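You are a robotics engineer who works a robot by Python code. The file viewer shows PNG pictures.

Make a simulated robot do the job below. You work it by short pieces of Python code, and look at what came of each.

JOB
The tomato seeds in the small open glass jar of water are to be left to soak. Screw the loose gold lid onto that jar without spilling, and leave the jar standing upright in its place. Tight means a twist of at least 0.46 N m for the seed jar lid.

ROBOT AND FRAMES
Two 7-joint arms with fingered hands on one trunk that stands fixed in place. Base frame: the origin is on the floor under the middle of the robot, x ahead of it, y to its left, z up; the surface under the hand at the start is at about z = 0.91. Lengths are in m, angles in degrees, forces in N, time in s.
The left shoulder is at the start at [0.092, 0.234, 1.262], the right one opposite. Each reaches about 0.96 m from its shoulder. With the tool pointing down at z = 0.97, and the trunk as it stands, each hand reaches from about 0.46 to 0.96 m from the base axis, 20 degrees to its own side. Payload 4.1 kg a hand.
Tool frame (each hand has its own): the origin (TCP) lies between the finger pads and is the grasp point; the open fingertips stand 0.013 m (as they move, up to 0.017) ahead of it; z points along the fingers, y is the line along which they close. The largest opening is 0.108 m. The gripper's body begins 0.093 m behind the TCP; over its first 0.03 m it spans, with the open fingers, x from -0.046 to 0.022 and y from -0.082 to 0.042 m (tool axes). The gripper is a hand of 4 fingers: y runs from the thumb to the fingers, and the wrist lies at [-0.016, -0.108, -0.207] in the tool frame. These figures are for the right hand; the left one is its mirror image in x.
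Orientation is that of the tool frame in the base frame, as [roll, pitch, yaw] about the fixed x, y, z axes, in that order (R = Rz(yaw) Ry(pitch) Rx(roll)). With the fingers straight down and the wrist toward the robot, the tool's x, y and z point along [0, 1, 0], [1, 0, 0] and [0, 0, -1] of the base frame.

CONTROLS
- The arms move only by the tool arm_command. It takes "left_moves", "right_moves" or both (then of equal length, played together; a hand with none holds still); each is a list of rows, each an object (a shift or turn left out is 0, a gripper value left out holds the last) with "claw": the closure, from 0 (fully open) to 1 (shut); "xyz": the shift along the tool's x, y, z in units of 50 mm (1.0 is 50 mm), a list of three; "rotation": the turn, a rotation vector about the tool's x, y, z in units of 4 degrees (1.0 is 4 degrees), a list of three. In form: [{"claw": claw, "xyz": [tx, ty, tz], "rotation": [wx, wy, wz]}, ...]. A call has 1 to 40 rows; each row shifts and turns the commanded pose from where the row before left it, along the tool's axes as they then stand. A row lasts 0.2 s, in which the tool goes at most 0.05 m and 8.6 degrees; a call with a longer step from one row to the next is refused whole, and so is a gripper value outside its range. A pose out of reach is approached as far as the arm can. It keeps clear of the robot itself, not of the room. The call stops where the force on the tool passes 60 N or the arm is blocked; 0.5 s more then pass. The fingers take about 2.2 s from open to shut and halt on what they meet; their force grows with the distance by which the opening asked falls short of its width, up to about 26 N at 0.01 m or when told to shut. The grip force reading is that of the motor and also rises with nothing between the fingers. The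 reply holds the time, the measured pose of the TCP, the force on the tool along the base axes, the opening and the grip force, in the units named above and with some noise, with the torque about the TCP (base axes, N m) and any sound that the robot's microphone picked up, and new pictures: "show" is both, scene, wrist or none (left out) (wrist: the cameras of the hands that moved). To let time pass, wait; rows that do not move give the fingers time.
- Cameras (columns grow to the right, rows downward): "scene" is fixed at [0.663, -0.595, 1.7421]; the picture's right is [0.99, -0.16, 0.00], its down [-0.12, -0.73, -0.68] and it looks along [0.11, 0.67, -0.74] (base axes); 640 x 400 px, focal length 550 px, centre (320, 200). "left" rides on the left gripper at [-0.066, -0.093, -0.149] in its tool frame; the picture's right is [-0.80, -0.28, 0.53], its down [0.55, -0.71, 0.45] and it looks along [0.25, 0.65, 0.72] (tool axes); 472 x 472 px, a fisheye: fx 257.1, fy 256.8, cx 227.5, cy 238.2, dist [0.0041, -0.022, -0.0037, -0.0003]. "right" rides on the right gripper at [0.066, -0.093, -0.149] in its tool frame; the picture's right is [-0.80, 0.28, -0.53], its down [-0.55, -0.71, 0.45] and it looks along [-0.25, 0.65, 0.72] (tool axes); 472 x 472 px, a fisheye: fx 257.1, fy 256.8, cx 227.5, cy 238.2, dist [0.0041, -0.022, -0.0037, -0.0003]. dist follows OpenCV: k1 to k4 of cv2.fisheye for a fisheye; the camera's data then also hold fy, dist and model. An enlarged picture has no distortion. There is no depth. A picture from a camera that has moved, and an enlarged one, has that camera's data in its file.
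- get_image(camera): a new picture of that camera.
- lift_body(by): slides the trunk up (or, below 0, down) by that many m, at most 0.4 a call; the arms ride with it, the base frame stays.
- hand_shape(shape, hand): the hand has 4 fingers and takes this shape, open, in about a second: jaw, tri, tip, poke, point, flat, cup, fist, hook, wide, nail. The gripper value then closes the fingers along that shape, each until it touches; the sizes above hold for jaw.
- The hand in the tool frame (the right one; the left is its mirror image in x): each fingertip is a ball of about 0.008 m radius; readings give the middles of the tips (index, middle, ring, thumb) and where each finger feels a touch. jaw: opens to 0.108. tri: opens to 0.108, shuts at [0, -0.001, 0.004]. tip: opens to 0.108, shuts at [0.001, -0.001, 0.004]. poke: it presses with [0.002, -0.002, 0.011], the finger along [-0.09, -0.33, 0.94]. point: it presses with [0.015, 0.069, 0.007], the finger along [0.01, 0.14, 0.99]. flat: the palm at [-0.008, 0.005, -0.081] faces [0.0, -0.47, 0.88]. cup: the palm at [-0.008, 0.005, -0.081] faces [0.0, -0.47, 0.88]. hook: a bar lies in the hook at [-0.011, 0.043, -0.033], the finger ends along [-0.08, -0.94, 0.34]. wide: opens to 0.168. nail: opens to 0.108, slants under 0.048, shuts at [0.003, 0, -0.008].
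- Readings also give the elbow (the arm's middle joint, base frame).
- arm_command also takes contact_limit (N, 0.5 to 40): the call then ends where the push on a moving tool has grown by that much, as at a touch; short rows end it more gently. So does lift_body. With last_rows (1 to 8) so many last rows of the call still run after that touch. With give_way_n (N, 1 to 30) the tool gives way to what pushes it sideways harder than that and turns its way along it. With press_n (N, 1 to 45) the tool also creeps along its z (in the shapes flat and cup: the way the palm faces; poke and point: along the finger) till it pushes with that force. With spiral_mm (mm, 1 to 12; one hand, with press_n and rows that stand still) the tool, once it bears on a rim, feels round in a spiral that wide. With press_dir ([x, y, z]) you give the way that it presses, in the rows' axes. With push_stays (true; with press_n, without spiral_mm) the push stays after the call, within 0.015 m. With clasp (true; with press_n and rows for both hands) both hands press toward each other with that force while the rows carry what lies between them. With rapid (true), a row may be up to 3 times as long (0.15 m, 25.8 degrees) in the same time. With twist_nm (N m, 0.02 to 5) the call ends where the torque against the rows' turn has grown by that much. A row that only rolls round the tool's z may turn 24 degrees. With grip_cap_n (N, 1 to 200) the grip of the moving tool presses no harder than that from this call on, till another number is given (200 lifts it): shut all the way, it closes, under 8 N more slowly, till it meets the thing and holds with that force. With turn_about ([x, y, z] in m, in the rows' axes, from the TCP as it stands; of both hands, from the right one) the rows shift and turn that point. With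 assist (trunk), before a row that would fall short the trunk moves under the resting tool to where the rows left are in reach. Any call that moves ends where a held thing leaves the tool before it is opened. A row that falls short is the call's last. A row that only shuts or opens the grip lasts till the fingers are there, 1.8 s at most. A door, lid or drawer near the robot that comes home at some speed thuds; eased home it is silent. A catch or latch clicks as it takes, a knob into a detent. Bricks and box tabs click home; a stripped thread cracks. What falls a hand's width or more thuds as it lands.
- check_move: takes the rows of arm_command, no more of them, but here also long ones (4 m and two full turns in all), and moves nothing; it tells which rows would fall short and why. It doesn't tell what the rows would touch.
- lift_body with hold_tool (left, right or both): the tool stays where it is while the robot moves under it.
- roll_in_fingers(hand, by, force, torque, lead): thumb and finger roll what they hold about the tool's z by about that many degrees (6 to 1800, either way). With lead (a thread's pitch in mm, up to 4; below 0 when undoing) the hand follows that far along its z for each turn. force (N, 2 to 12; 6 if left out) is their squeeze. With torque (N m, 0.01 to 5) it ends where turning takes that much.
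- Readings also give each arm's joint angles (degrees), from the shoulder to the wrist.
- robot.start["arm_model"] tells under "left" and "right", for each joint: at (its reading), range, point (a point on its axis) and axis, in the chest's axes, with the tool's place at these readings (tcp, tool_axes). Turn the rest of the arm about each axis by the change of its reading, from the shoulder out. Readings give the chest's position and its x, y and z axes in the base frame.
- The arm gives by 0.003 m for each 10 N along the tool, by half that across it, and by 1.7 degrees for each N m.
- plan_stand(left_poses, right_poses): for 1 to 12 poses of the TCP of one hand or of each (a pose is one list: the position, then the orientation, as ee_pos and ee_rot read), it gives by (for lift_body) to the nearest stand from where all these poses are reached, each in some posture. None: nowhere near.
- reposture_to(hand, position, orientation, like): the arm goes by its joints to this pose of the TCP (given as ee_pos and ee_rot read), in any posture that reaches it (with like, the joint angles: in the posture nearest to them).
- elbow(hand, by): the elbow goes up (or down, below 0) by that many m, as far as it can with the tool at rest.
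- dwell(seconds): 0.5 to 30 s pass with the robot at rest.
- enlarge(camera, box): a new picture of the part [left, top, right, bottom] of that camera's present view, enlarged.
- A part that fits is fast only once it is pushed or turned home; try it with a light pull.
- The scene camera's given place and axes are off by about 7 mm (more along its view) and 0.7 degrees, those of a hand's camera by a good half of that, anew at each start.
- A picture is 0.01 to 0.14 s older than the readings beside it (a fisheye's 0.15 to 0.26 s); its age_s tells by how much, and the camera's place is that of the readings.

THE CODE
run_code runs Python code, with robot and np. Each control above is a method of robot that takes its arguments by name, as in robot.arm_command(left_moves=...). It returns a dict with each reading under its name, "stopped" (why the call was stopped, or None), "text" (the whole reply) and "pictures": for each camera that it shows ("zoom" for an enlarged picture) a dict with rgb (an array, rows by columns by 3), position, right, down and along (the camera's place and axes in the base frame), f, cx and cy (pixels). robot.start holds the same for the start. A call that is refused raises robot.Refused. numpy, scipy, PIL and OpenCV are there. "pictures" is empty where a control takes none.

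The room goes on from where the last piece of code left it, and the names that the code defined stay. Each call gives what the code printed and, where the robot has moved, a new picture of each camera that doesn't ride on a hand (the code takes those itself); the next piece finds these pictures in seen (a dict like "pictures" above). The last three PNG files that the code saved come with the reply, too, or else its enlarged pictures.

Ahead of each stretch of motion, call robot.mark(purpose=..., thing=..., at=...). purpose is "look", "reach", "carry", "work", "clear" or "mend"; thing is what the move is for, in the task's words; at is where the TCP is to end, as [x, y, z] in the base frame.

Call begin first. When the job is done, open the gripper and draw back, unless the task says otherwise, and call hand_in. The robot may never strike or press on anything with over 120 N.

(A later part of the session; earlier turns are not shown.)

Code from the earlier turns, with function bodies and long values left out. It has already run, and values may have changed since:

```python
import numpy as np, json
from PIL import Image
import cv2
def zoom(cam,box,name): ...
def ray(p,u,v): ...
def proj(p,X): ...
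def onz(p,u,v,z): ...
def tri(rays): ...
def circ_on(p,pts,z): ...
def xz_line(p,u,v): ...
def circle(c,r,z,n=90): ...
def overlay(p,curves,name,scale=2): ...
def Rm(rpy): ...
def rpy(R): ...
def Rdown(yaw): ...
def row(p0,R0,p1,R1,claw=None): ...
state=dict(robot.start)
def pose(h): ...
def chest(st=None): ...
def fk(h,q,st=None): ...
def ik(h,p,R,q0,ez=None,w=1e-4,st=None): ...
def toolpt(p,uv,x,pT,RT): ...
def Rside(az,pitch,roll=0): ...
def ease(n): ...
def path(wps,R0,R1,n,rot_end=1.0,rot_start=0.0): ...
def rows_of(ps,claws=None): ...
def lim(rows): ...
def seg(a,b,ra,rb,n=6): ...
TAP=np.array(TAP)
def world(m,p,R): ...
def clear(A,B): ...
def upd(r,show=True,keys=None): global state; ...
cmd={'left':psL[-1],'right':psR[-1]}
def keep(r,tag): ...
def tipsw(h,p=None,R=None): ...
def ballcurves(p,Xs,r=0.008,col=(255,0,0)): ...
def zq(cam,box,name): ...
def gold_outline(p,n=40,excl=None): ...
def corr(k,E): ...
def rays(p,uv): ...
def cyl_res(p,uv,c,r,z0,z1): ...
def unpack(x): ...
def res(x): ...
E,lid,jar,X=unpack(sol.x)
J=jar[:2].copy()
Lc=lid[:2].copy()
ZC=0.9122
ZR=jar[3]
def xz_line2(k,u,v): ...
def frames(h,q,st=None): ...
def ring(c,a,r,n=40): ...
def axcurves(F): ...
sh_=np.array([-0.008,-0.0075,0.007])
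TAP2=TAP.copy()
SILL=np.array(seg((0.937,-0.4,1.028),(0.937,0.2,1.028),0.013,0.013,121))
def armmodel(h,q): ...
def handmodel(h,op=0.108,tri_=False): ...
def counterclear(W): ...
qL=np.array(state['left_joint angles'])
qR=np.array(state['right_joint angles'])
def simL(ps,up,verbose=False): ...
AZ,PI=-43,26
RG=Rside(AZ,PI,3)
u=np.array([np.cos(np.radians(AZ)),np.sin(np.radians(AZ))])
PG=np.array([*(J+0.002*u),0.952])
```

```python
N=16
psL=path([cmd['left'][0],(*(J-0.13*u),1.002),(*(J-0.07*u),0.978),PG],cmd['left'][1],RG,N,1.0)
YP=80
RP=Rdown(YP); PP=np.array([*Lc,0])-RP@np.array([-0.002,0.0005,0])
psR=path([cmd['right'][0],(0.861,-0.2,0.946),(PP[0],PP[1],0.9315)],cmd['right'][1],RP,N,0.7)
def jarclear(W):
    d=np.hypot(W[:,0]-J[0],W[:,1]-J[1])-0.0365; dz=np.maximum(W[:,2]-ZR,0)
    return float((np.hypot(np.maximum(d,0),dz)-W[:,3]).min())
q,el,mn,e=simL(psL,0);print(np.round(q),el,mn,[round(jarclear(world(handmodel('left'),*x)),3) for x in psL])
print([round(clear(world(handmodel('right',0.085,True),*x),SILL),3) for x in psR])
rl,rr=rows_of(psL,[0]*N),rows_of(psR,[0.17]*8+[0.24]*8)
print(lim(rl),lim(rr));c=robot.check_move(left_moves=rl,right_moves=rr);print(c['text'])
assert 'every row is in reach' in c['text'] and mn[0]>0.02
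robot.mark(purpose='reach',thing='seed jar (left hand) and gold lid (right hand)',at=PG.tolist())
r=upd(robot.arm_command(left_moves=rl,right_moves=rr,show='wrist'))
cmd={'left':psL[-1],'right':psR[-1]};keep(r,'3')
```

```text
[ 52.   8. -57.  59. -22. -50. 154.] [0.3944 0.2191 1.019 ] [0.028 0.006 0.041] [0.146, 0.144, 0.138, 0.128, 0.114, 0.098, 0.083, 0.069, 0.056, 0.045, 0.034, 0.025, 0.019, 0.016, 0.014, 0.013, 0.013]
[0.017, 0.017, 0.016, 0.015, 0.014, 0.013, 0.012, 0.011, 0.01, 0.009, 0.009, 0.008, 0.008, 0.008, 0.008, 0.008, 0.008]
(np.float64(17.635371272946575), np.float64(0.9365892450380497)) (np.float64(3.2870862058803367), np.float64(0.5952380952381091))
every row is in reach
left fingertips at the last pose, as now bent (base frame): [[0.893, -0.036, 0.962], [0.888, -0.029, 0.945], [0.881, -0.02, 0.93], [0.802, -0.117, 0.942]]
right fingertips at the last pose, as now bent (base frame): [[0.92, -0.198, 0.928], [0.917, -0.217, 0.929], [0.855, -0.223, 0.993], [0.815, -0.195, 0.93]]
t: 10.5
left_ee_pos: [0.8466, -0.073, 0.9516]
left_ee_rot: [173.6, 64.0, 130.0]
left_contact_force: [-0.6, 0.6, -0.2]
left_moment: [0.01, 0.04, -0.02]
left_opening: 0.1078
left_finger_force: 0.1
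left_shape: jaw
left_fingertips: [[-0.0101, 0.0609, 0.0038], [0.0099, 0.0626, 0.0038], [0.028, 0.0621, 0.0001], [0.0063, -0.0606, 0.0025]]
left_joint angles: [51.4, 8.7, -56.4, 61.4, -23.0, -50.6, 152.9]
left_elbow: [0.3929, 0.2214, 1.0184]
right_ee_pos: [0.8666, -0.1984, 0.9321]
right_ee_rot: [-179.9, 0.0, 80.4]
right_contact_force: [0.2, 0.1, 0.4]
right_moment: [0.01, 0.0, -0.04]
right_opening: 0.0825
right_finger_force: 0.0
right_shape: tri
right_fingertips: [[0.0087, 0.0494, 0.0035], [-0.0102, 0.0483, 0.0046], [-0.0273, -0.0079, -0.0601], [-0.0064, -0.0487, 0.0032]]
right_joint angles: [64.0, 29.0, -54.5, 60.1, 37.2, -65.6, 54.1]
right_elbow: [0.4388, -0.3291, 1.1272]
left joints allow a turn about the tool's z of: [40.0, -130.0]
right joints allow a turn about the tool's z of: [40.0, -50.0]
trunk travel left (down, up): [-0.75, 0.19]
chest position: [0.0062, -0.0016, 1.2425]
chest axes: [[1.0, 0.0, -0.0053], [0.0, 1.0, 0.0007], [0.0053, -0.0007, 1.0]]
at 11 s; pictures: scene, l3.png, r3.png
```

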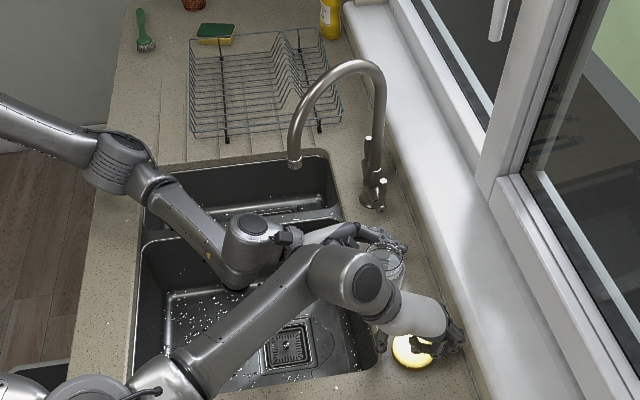

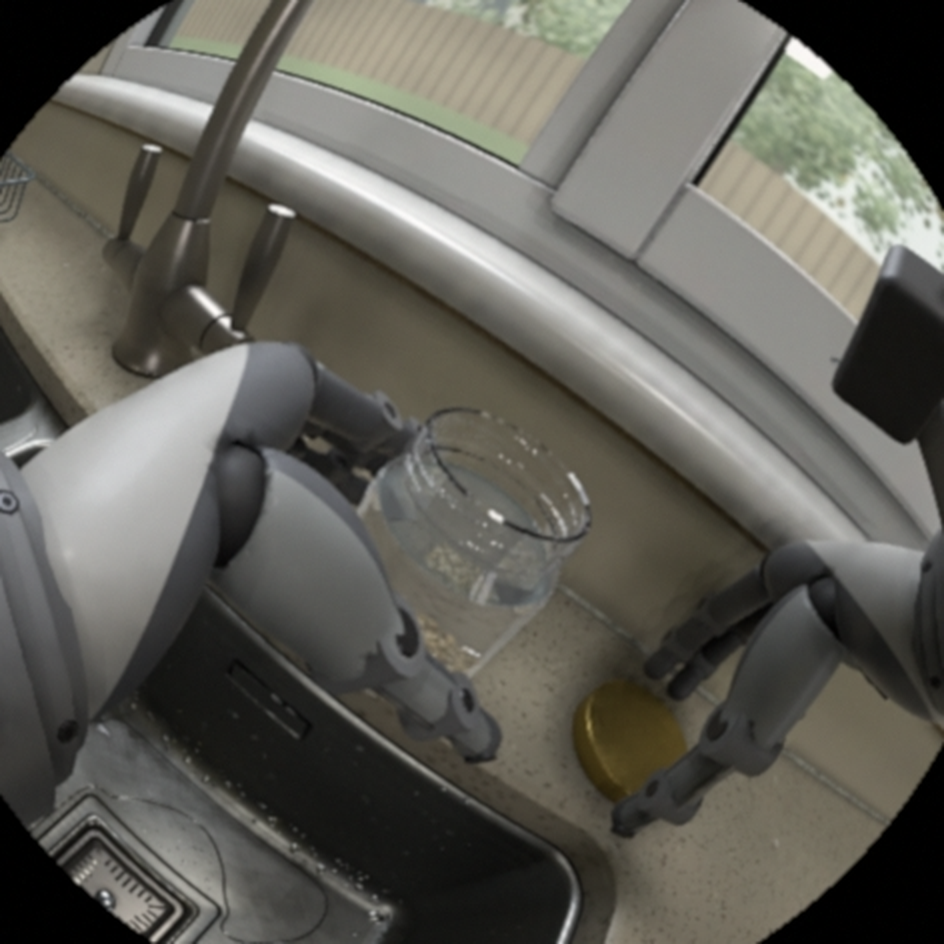

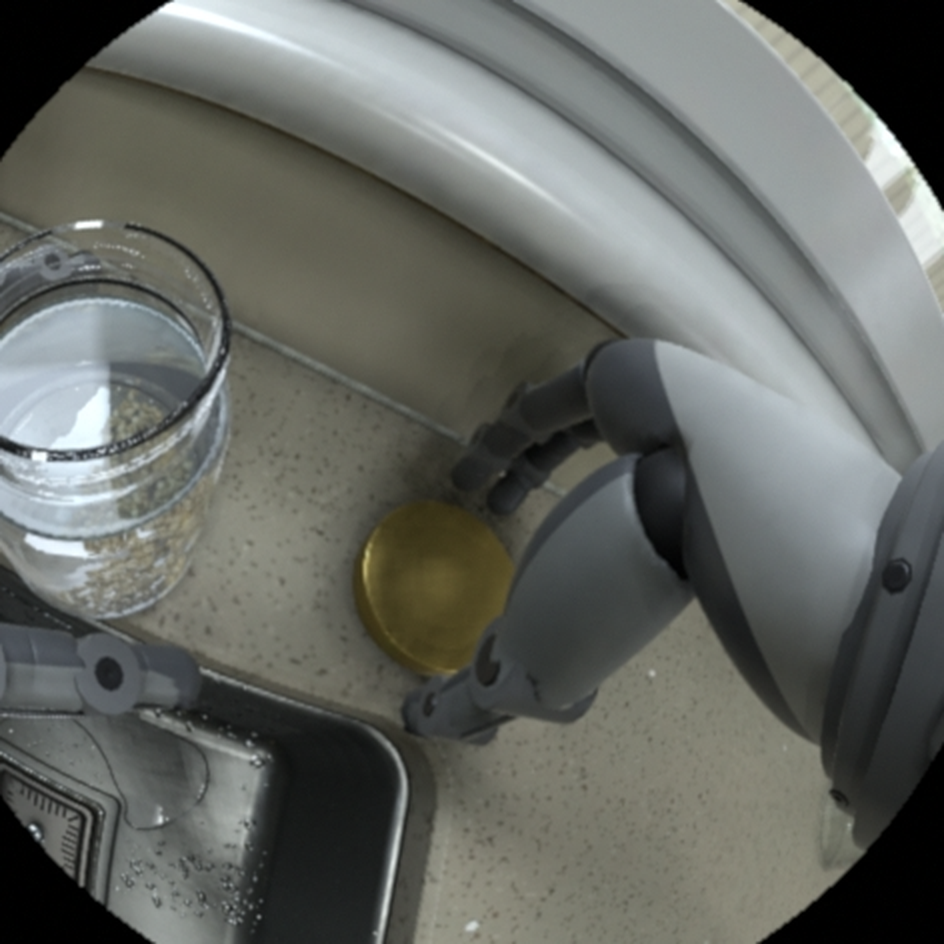

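```python
TR3=tipsw('right');TL3=tipsw('left')
def model_curves(p):
    return [(circle(lid,lid[2],lid[3]),(255,0,0)),(circle(lid,lid[2],lid[3]+lid[4]),(255,0,0)),(circle(jar,jar[2],jar[3]),(255,0,0)),(circle(jar,0.0365,jar[3]-0.03),(0,255,0))]+ballcurves(p,list(TR3[[0,1,3]])+list(TL3),0.007,(0,255,255))
for cam,box,name in[('right',[165,220,325,380],'r3l'),('left',[170,190,310,330],'l3j'),('left',[270,305,390,425],'l3l')]:
    zq(cam,box,name);p=corr(name,E);overlay(p,model_curves(p),'o_'+name+'.png')
zq('right',[0,100,150,250],'r3j');zq('scene',[345,225,425,295],'s3j')
```

```text
at 11 s; pictures: o_r3l.png, o_l3j.png, o_l3l.png
```

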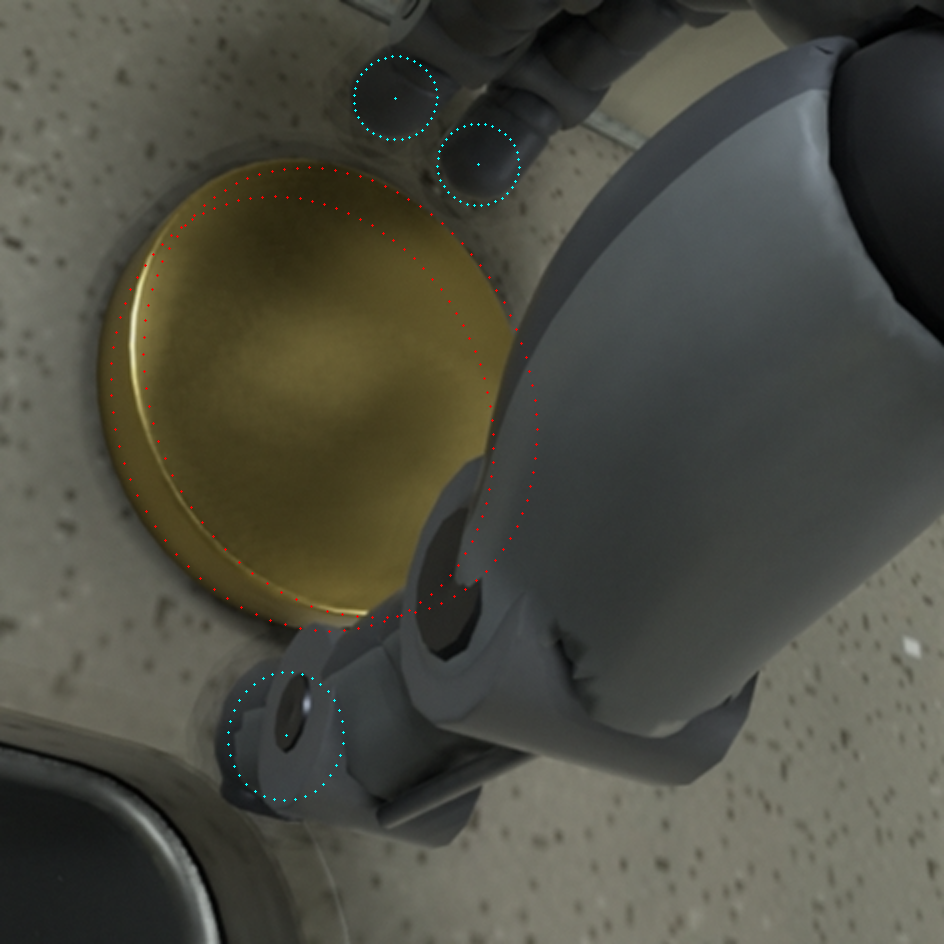

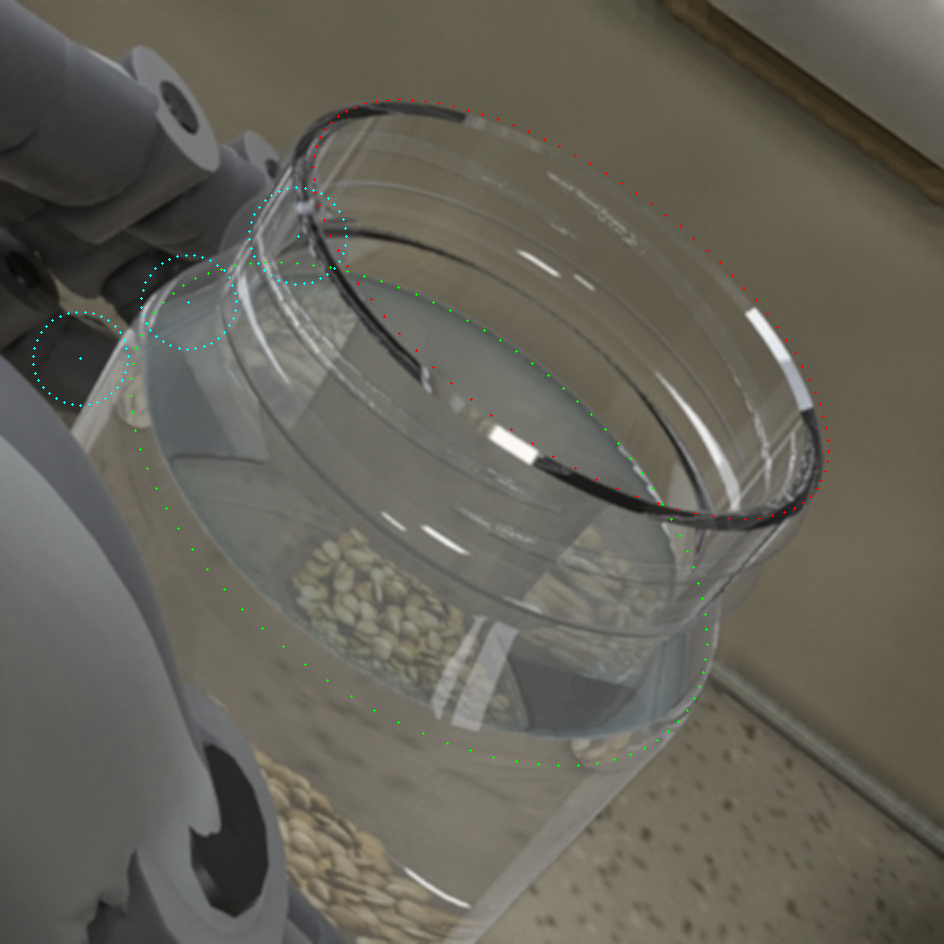

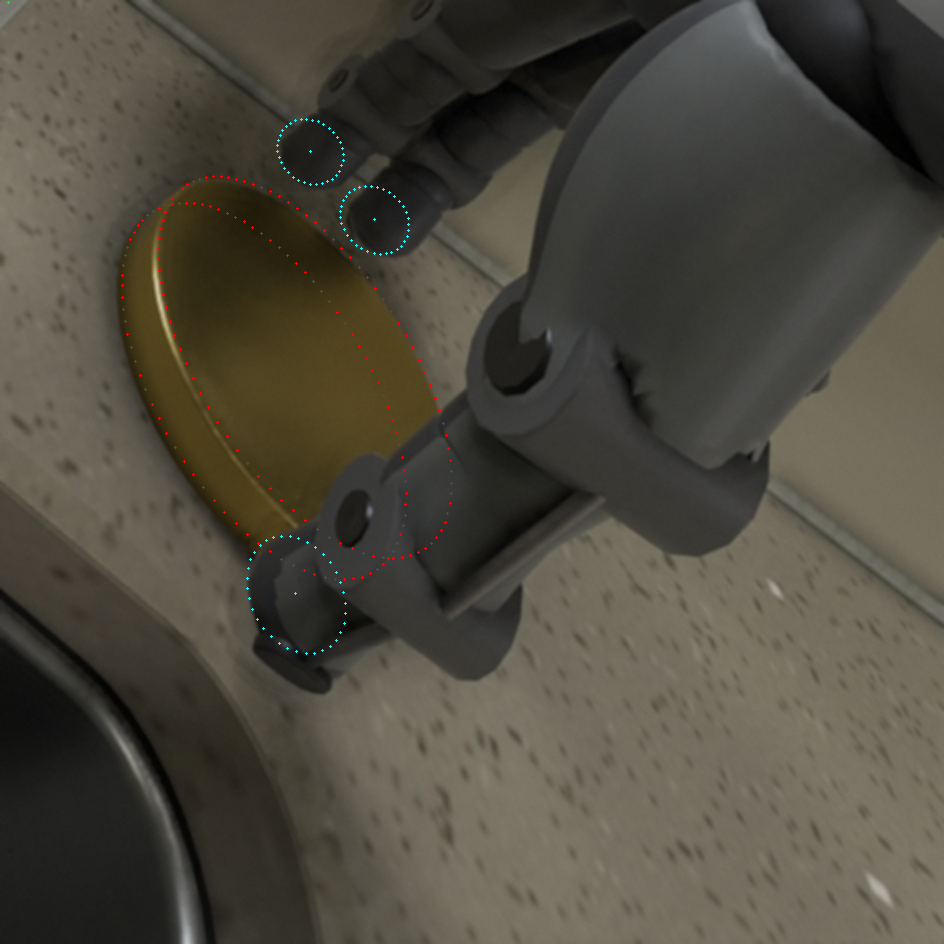

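```python
robot.mark(purpose='reach',thing='seed jar',at=PG.tolist())
r=upd(robot.arm_command(left_moves=[{'claw':c} for c in (0.1,0.19,0.26,0.30,0.33,0.36,0.40,1.0)]))
robot.mark(purpose='reach',thing='gold lid',at=[0.869,-0.198,0.925])
rr=[{'xyz':[0.02,0.012,0.05]}]*2+[{'xyz':[0,0,0.02]}]*7
r=upd(robot.arm_command(right_moves=rr,contact_limit=2.0,show='wrist'))
keep(r,'4');keep(robot.get_image(camera='left'),'4')
```

```text
t: 14.2
left_ee_pos: [0.8466, -0.0731, 0.9513]
left_ee_rot: [173.6, 63.9, 129.9]
left_contact_force: [0.3, 1.0, 0.4]
left_mean force: [-0.21, -0.18, -0.18]
left_moment: [-0.03, 0.06, -0.02]
left_opening: 0.0643
left_finger_force: 26.2
left_shape: jaw
left_fingertips: [[-0.0089, 0.0415, 0.0045], [0.0106, 0.0429, 0.0036], [0.0269, 0.0414, -0.0002], [0.004, -0.0406, 0.0035]]
left_touch: [[-0.0088, 0.0373, 0.0035], [0.01, 0.0379, 0.0043], [0.0263, 0.0354, 0.0015], [0.0036, -0.0344, 0.0037]]
left_joint angles: [51.4, 8.7, -56.4, 61.4, -22.9, -50.6, 152.8]
left_elbow: [0.3929, 0.2214, 1.0184]
right_ee_pos: [0.8665, -0.1981, 0.9316]
right_ee_rot: [-179.9, 0.0, 80.4]
right_contact_force: [-0.1, 0.6, 0.9]
right_mean force: [-0.04, -0.02, 0.09]
right_moment: [0.07, -0.01, -0.02]
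right_opening: 0.0825
right_finger_force: 0.0
right_shape: tri
right_fingertips: [[0.0087, 0.0494, 0.0035], [-0.0102, 0.0483, 0.0046], [-0.0273, -0.0079, -0.0601], [-0.0064, -0.0487, 0.0032]]
right_joint angles: [64.0, 29.0, -54.5, 60.1, 37.1, -65.6, 54.1]
right_elbow: [0.4388, -0.3291, 1.1272]
left joints allow a turn about the tool's z of: [40.0, -130.0]
trunk travel left (down, up): [-0.75, 0.19]
chest position: [0.0063, -0.0017, 1.2425]
chest axes: [[1.0, 0.0001, -0.0054], [-0.0001, 1.0, 0.0007], [0.0054, -0.0007, 1.0]]
t: 16.6
left_ee_pos: [0.8466, -0.073, 0.9513]
left_ee_rot: [173.8, 63.9, 130.1]
left_contact_force: [0.4, 0.5, -0.3]
left_moment: [-0.02, 0.08, 0.0]
left_opening: 0.064
left_finger_force: 26.0
left_shape: jaw
left_fingertips: [[-0.0089, 0.0415, 0.0045], [0.0106, 0.0429, 0.0036], [0.0269, 0.0414, -0.0002], [0.004, -0.0406, 0.0035]]
left_touch: [[-0.01, 0.0377, 0.0043], [0.0105, 0.0381, 0.0038], [0.0259, 0.0347, 0.0017], [0.0037, -0.0345, 0.0032]]
left_joint angles: [51.4, 8.7, -56.4, 61.4, -22.8, -50.6, 152.8]
left_elbow: [0.3929, 0.2214, 1.0184]
right_ee_pos: [0.8686, -0.1968, 0.9223]
right_ee_rot: [-180.0, 0.0, 80.1]
right_contact_force: [0.4, -0.4, 0.6]
right_moment: [-0.02, -0.01, 0.01]
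right_opening: 0.0831
right_finger_force: 0.0
right_shape: tri
right_fingertips: [[0.0087, 0.0494, 0.0035], [-0.0098, 0.0496, 0.004], [-0.0273, -0.0079, -0.0601], [-0.0064, -0.0487, 0.0032]]
right_touch: [-, [-0.0141, 0.0498, 0.0125], -, -]
right_joint angles: [63.7, 28.1, -54.7, 58.7, 36.4, -64.6, 54.4]
right_elbow: [0.4381, -0.3267, 1.1242]
right joints allow a turn about the tool's z of: [30.0, -50.0]
trunk travel left (down, up): [-0.75, 0.19]
chest position: [0.0063, -0.0017, 1.2425]
chest axes: [[1.0, 0.0, -0.0054], [0.0, 1.0, 0.0007], [0.0054, -0.0007, 1.0]]
stopped in row 9 (right hand): the force on the tool changed by as much as was asked; the commanded pose now lies on the row's line, as far along as the tool got
at 17 s; pictures: scene, r4.png, l4.png
```

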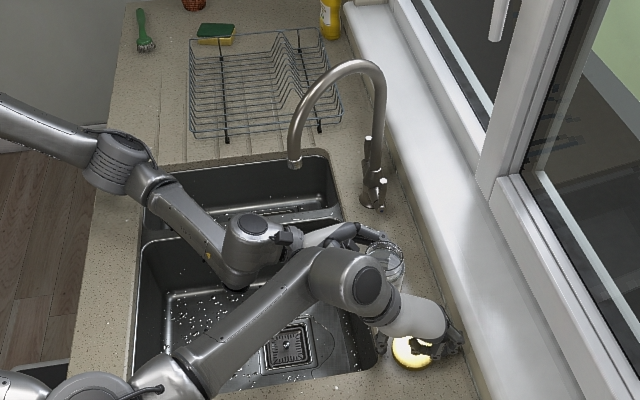

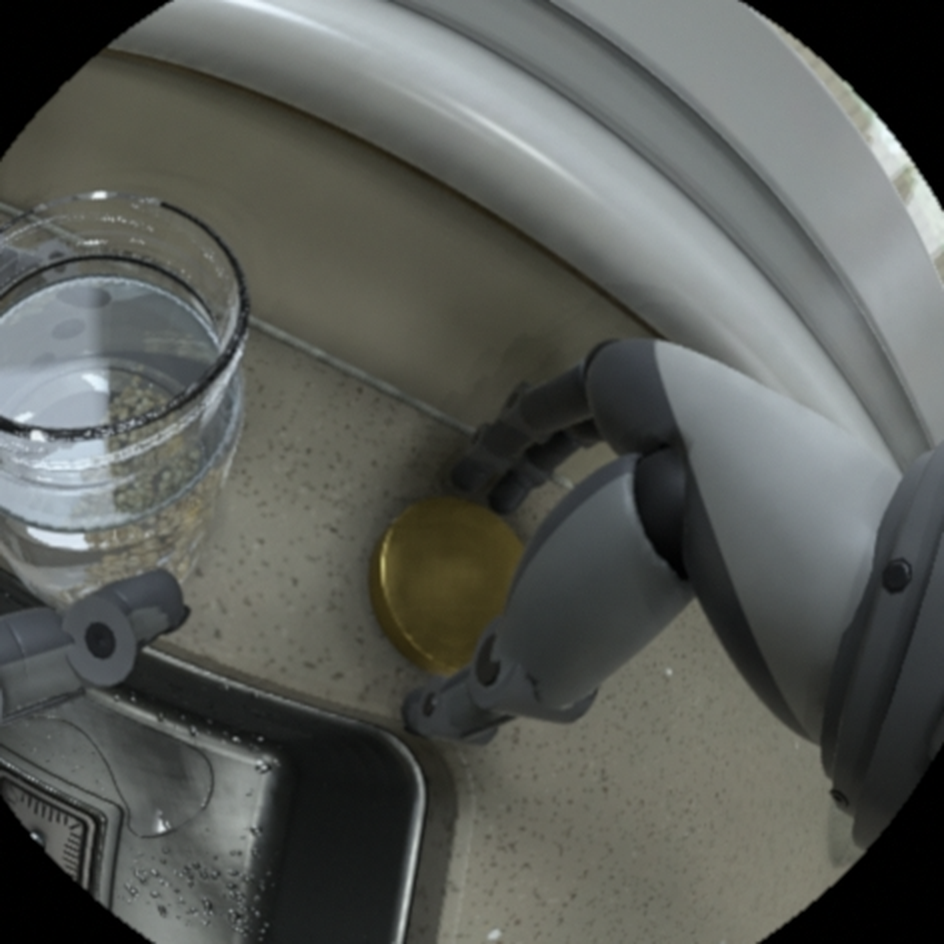

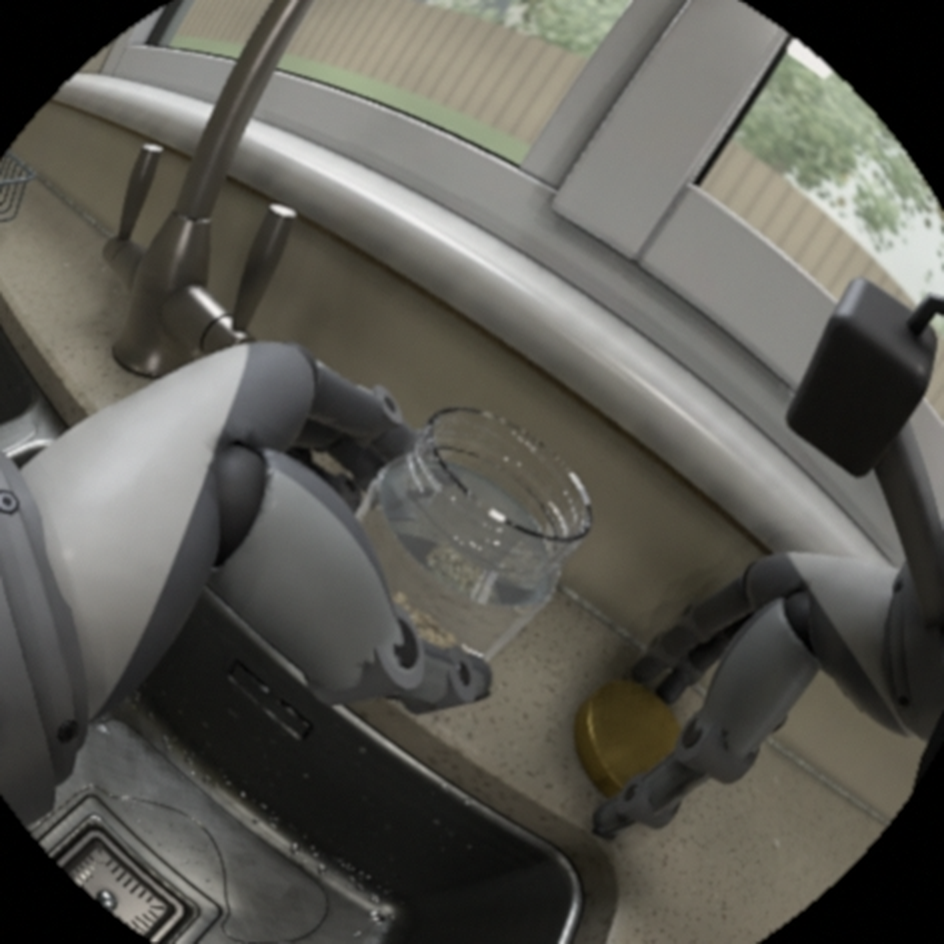

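```python
robot.mark(purpose='reach',thing='gold lid',at=[0.869,-0.197,0.923])
r=upd(robot.arm_command(right_moves=[{'claw':0.3,'xyz':[0,0,-0.014]},{'claw':0.35},{'claw':0.39},{'claw':1.0},{}],grip_cap_n=14,show='wrist'))
keep(r,'5')
TR3=tipsw('right');TL3=tipsw('left')
for cam,box,name in[('right',[165,220,325,380],'r5l'),('left',[270,305,390,425],'l5l')]:
    zq(cam,box,name);p=corr(name,E);overlay(p,model_curves(p),'o_'+name+'.png')
```

```text
t: 19.1
left_ee_pos: [0.8466, -0.0731, 0.9513]
left_ee_rot: [173.8, 64.0, 130.1]
left_contact_force: [0.9, 0.4, 0.1]
left_mean force: [0.1, 0.4, 0.23]
left_moment: [-0.06, 0.05, 0.02]
left_opening: 0.0625
left_finger_force: 25.5
left_shape: jaw
left_fingertips: [[-0.0089, 0.0415, 0.0045], [0.0106, 0.0429, 0.0036], [0.0268, 0.0403, -0.0004], [0.004, -0.0406, 0.0035]]
left_touch: [[-0.009, 0.038, 0.0039], [0.0096, 0.038, 0.0038], [0.0261, 0.0352, 0.001], [0.0037, -0.0344, 0.0049]]
left_joint angles: [51.4, 8.7, -56.4, 61.3, -22.9, -50.5, 152.9]
left_elbow: [0.3929, 0.2214, 1.0184]
right_ee_pos: [0.8681, -0.196, 0.925]
right_ee_rot: [-179.9, -0.1, 80.1]
right_contact_force: [-0.3, 0.3, 0.9]
right_mean force: [-0.23, 0.06, 0.64]
right_moment: [0.04, 0.06, 0.0]
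right_opening: 0.0631
right_finger_force: 13.3
right_shape: tri
right_fingertips: [[0.0091, 0.04, 0.0048], [-0.0094, 0.0413, 0.0046], [-0.0277, -0.0075, -0.0646], [-0.004, -0.0388, 0.0029]]
right_touch: [[0.0082, 0.0352, 0.0042], [-0.0081, 0.0366, 0.0045], -, [-0.0031, -0.0339, 0.0046]]
right_joint angles: [63.7, 28.1, -54.6, 58.7, 36.5, -64.8, 54.4]
right_elbow: [0.4408, -0.3246, 1.1219]
right joints allow a turn about the tool's z of: [30.0, -50.0]
trunk travel left (down, up): [-0.75, 0.19]
chest position: [0.0061, -0.0016, 1.2425]
chest axes: [[1.0, 0.0, -0.0053], [0.0, 1.0, 0.0006], [0.0053, -0.0006, 1.0]]
at 19 s; pictures: scene, r5.png, o_r5l.png, o_l5l.png
```

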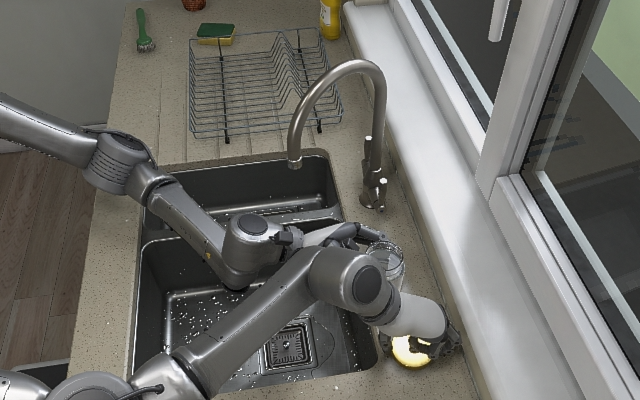

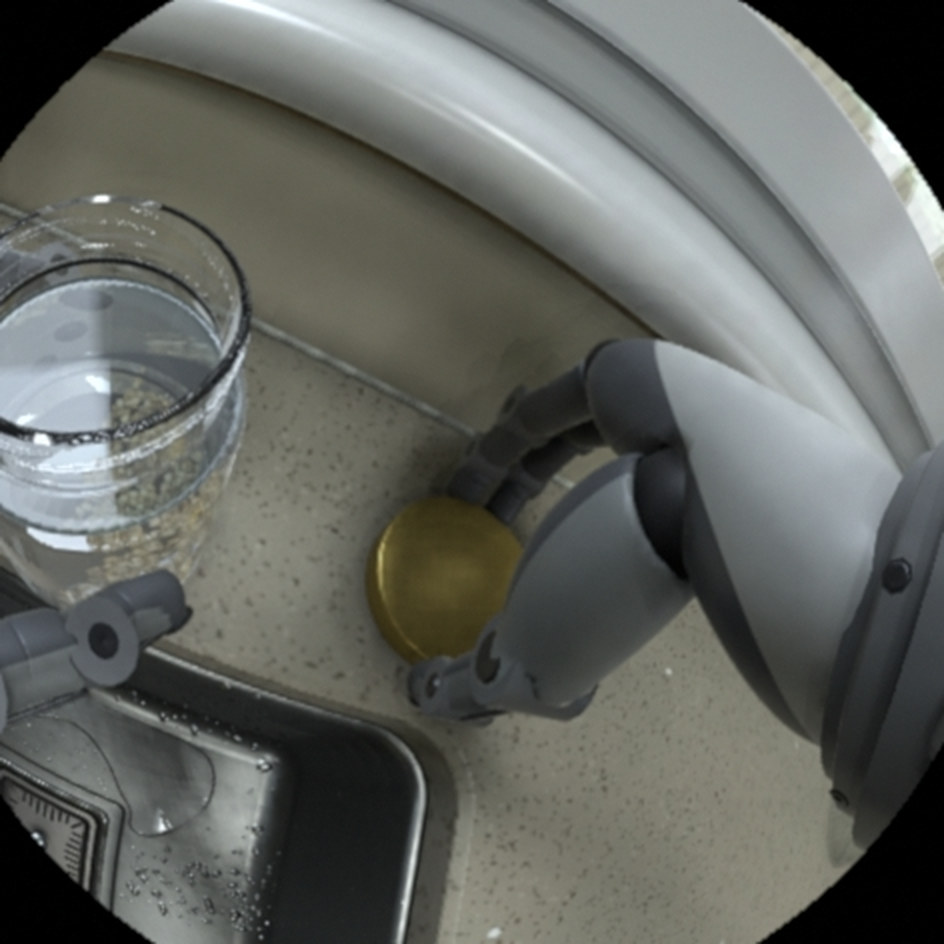

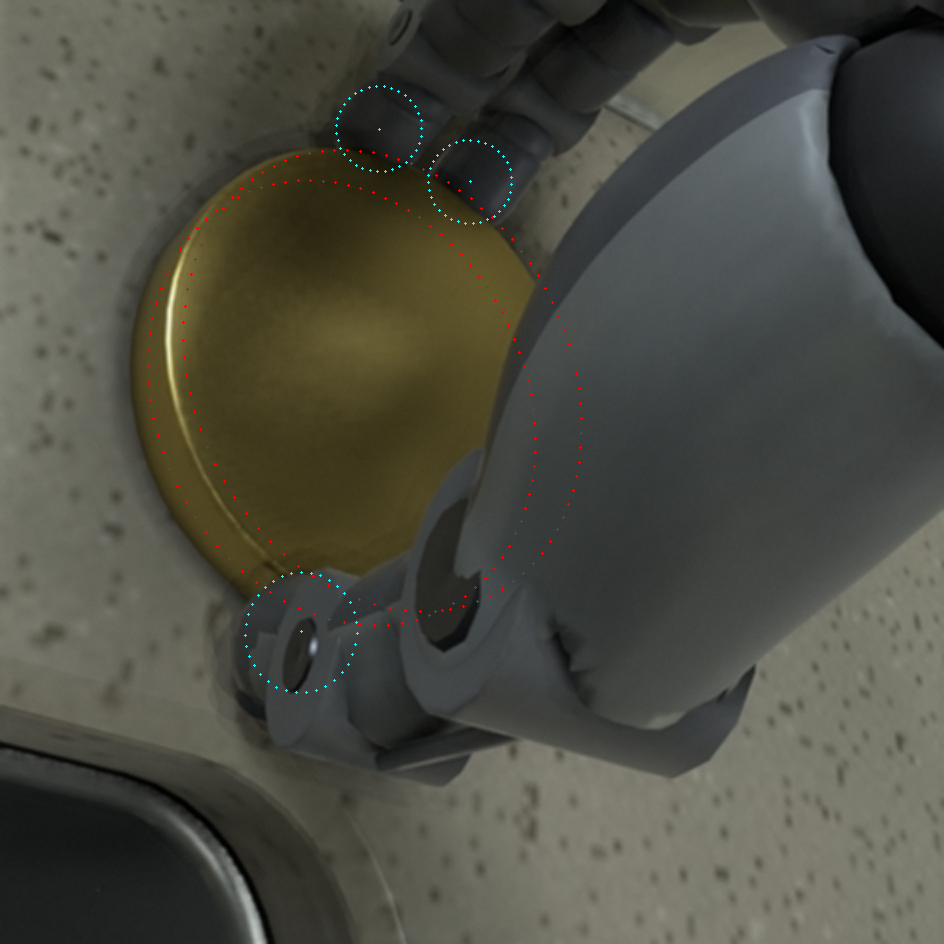

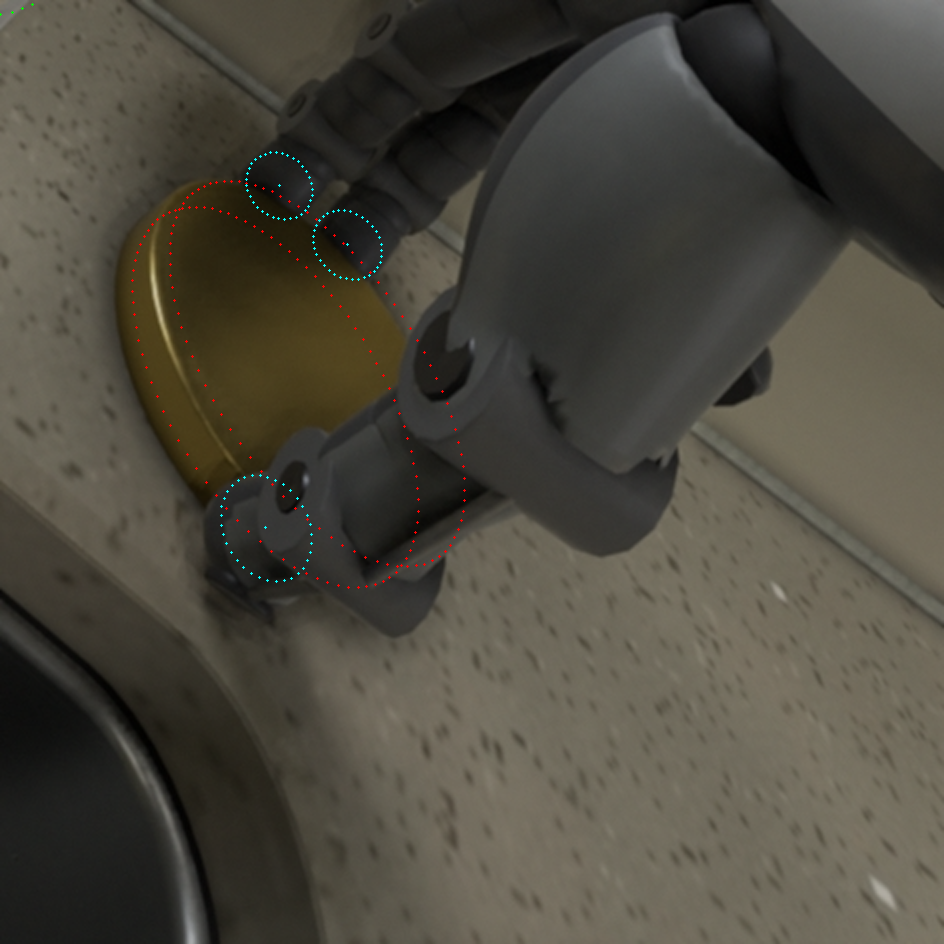

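```python
p0=np.array([0.8684,-0.1964,0.9238]);R0=Rdown(80.1)
Y0=146
lo=np.array([-0.0015,0.001,0])
RH=Rdown(Y0);PH=np.array([J[0]+0.0005,J[1],1.032])-RH@lo
N=20
psR=path([p0,(0.858,-0.196,0.946),(0.843,-0.186,1.0),(0.839,-0.15,1.038),(0.841,-0.105,1.043),PH],R0,RH,N,0.95,0.25)
LW=np.vstack([world(handmodel('left',0.07),*pose('left')),armmodel('left',state['left_joint angles'])])
q=np.array(state['right_joint angles'])
LIDS=np.array([(*x,0.006) for x in ring(np.array([0,0,0.008]),np.array([0,0,1.]),0.028,16)])
for p,R in psR:
    q,e,er,pp=ik('right',p,R,q,w=1e-3);H=world(np.vstack([handmodel('right',0.068,True),LIDS]),p,R);A=armmodel('right',q)
    print(np.round(p,3),round(rpy(R)[2]),f'{e:.4f} sill {clear(H,SILL):.3f} jar {jarclear(H):.3f} left {clear(np.vstack([H,A]),LW):.3f} tap {clear(np.vstack([H,A]),TAP2):.3f}')
rr=rows_of(psR);print(lim(rr));c=robot.check_move(right_moves=rr);print(c['text'])
```

```text
[ 0.868 -0.196  0.924] 80 0.0000 sill 0.011 jar 0.055 left 0.028 tap 0.132
[ 0.868 -0.196  0.925] 80 0.0000 sill 0.011 jar 0.054 left 0.028 tap 0.131
[ 0.866 -0.196  0.929] 80 0.0000 sill 0.011 jar 0.054 left 0.029 tap 0.129
[ 0.863 -0.196  0.935] 80 0.0000 sill 0.012 jar 0.054 left 0.029 tap 0.127
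[ 0.859 -0.196  0.944] 80 0.0000 sill 0.013 jar 0.053 left 0.032 tap 0.124
[ 0.854 -0.196  0.956] 80 0.0000 sill 0.015 jar 0.052 left 0.036 tap 0.120
[ 0.85  -0.194  0.97 ] 80 0.0000 sill 0.015 jar 0.051 left 0.041 tap 0.118
[ 0.846 -0.192  0.983] 85 0.0000 sill 0.013 jar 0.048 left 0.053 tap 0.121
[ 0.844 -0.187  0.997] 91 0.0000 sill 0.013 jar 0.043 left 0.060 tap 0.126
[ 0.842 -0.181  1.01 ] 97 0.0000 sill 0.017 jar 0.037 left 0.064 tap 0.132
[ 0.84  -0.172  1.021] 104 0.0000 sill 0.023 jar 0.030 left 0.069 tap 0.136
[ 0.839 -0.162  1.031] 110 0.0000 sill 0.028 jar 0.023 left 0.071 tap 0.138
[ 0.839 -0.149  1.038] 116 0.0000 sill 0.032 jar 0.021 left 0.072 tap 0.139
[ 0.839 -0.136  1.043] 122 0.0000 sill 0.035 jar 0.023 left 0.070 tap 0.139
[ 0.84  -0.121  1.044] 129 0.0000 sill 0.037 jar 0.025 left 0.065 tap 0.138
[ 0.841 -0.107  1.043] 135 0.0000 sill 0.038 jar 0.023 left 0.059 tap 0.132
[ 0.842 -0.095  1.04 ] 141 0.0000 sill 0.038 jar 0.020 left 0.048 tap 0.118
[ 0.842 -0.085  1.037] 145 0.0000 sill 0.036 jar 0.017 left 0.039 tap 0.108
[ 0.843 -0.079  1.034] 146 0.0000 sill 0.034 jar 0.014 left 0.034 tap 0.101
[ 0.843 -0.075  1.033] 146 0.0000 sill 0.033 jar 0.013 left 0.031 tap 0.097
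[ 0.843 -0.074  1.032] 146 0.0000 sill 0.032 jar 0.012 left 0.030 tap 0.095
(np.float64(14.542495491931682), np.float64(6.276190476190501))
every row is in reach
right fingertips at the last pose, as now bent (base frame): [[0.859, -0.035, 1.028], [0.874, -0.045, 1.028], [0.862, -0.095, 1.096], [0.825, -0.108, 1.029]]
at 19 s; pictures: scene
```

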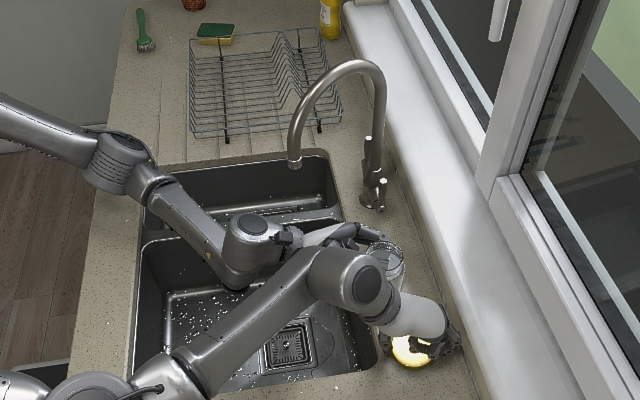

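```python
robot.mark(purpose='carry',thing='gold lid',at=PH.tolist())
r=upd(robot.arm_command(right_moves=rr,show='wrist'));cmd['right']=psR[-1]
for cam,box,name in[('right',[150,215,310,375],'r6'),('left',[180,150,330,300],'l6'),('scene',[345,215,425,295],'s6')]:
    z=zq(cam,box,name);Image.fromarray(cv2.resize(z['rgb'],None,fx=2,fy=2,interpolation=cv2.INTER_CUBIC)).save(name+'.png')
```

```text
t: 24.4
left_ee_pos: [0.8466, -0.0731, 0.9512]
left_ee_rot: [173.8, 64.0, 130.1]
left_contact_force: [-0.8, 0.4, -0.6]
left_moment: [-0.05, 0.08, 0.0]
left_opening: 0.0622
left_finger_force: 25.6
left_shape: jaw
left_fingertips: [[-0.0089, 0.0415, 0.0045], [0.0106, 0.0429, 0.0036], [0.0268, 0.0403, -0.0004], [0.004, -0.0406, 0.0035]]
left_touch: [[-0.0088, 0.0385, 0.0034], [0.0098, 0.0378, 0.0036], [0.0253, 0.0347, 0.001], [0.0036, -0.035, 0.0043]]
left_joint angles: [51.4, 8.8, -56.3, 61.7, -22.6, -50.8, 152.6]
left_elbow: [0.3896, 0.2229, 1.0162]
right_ee_pos: [0.8435, -0.0732, 1.0322]
right_ee_rot: [-180.0, 0.0, 145.8]
right_contact_force: [-0.5, -0.4, -0.1]
right_moment: [0.0, -0.01, -0.02]
right_opening: 0.0626
right_finger_force: 13.8
right_shape: tri
right_fingertips: [[0.0096, 0.0397, 0.0041], [-0.0094, 0.0413, 0.0046], [-0.0268, -0.0045, -0.0709], [-0.004, -0.0388, 0.0029]]
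right_touch: [[0.0086, 0.0343, 0.0042], [-0.0078, 0.0357, 0.0043], -, [-0.0032, -0.0343, 0.0052]]
right_joint angles: [76.5, 25.8, -47.0, 52.4, 80.1, -66.9, -21.8]
right_elbow: [0.4687, -0.2868, 1.2021]
right joints allow a turn about the tool's z of: [110.0, -10.0]
trunk travel left (down, up): [-0.75, 0.19]
chest position: [0.0059, 0.0003, 1.2414]
chest axes: [[1.0, 0.0, -0.0056], [0.0, 1.0, 0.0006], [0.0056, -0.0006, 1.0]]
at 24 s; pictures: scene, r6.png, l6.png, s6.png
```

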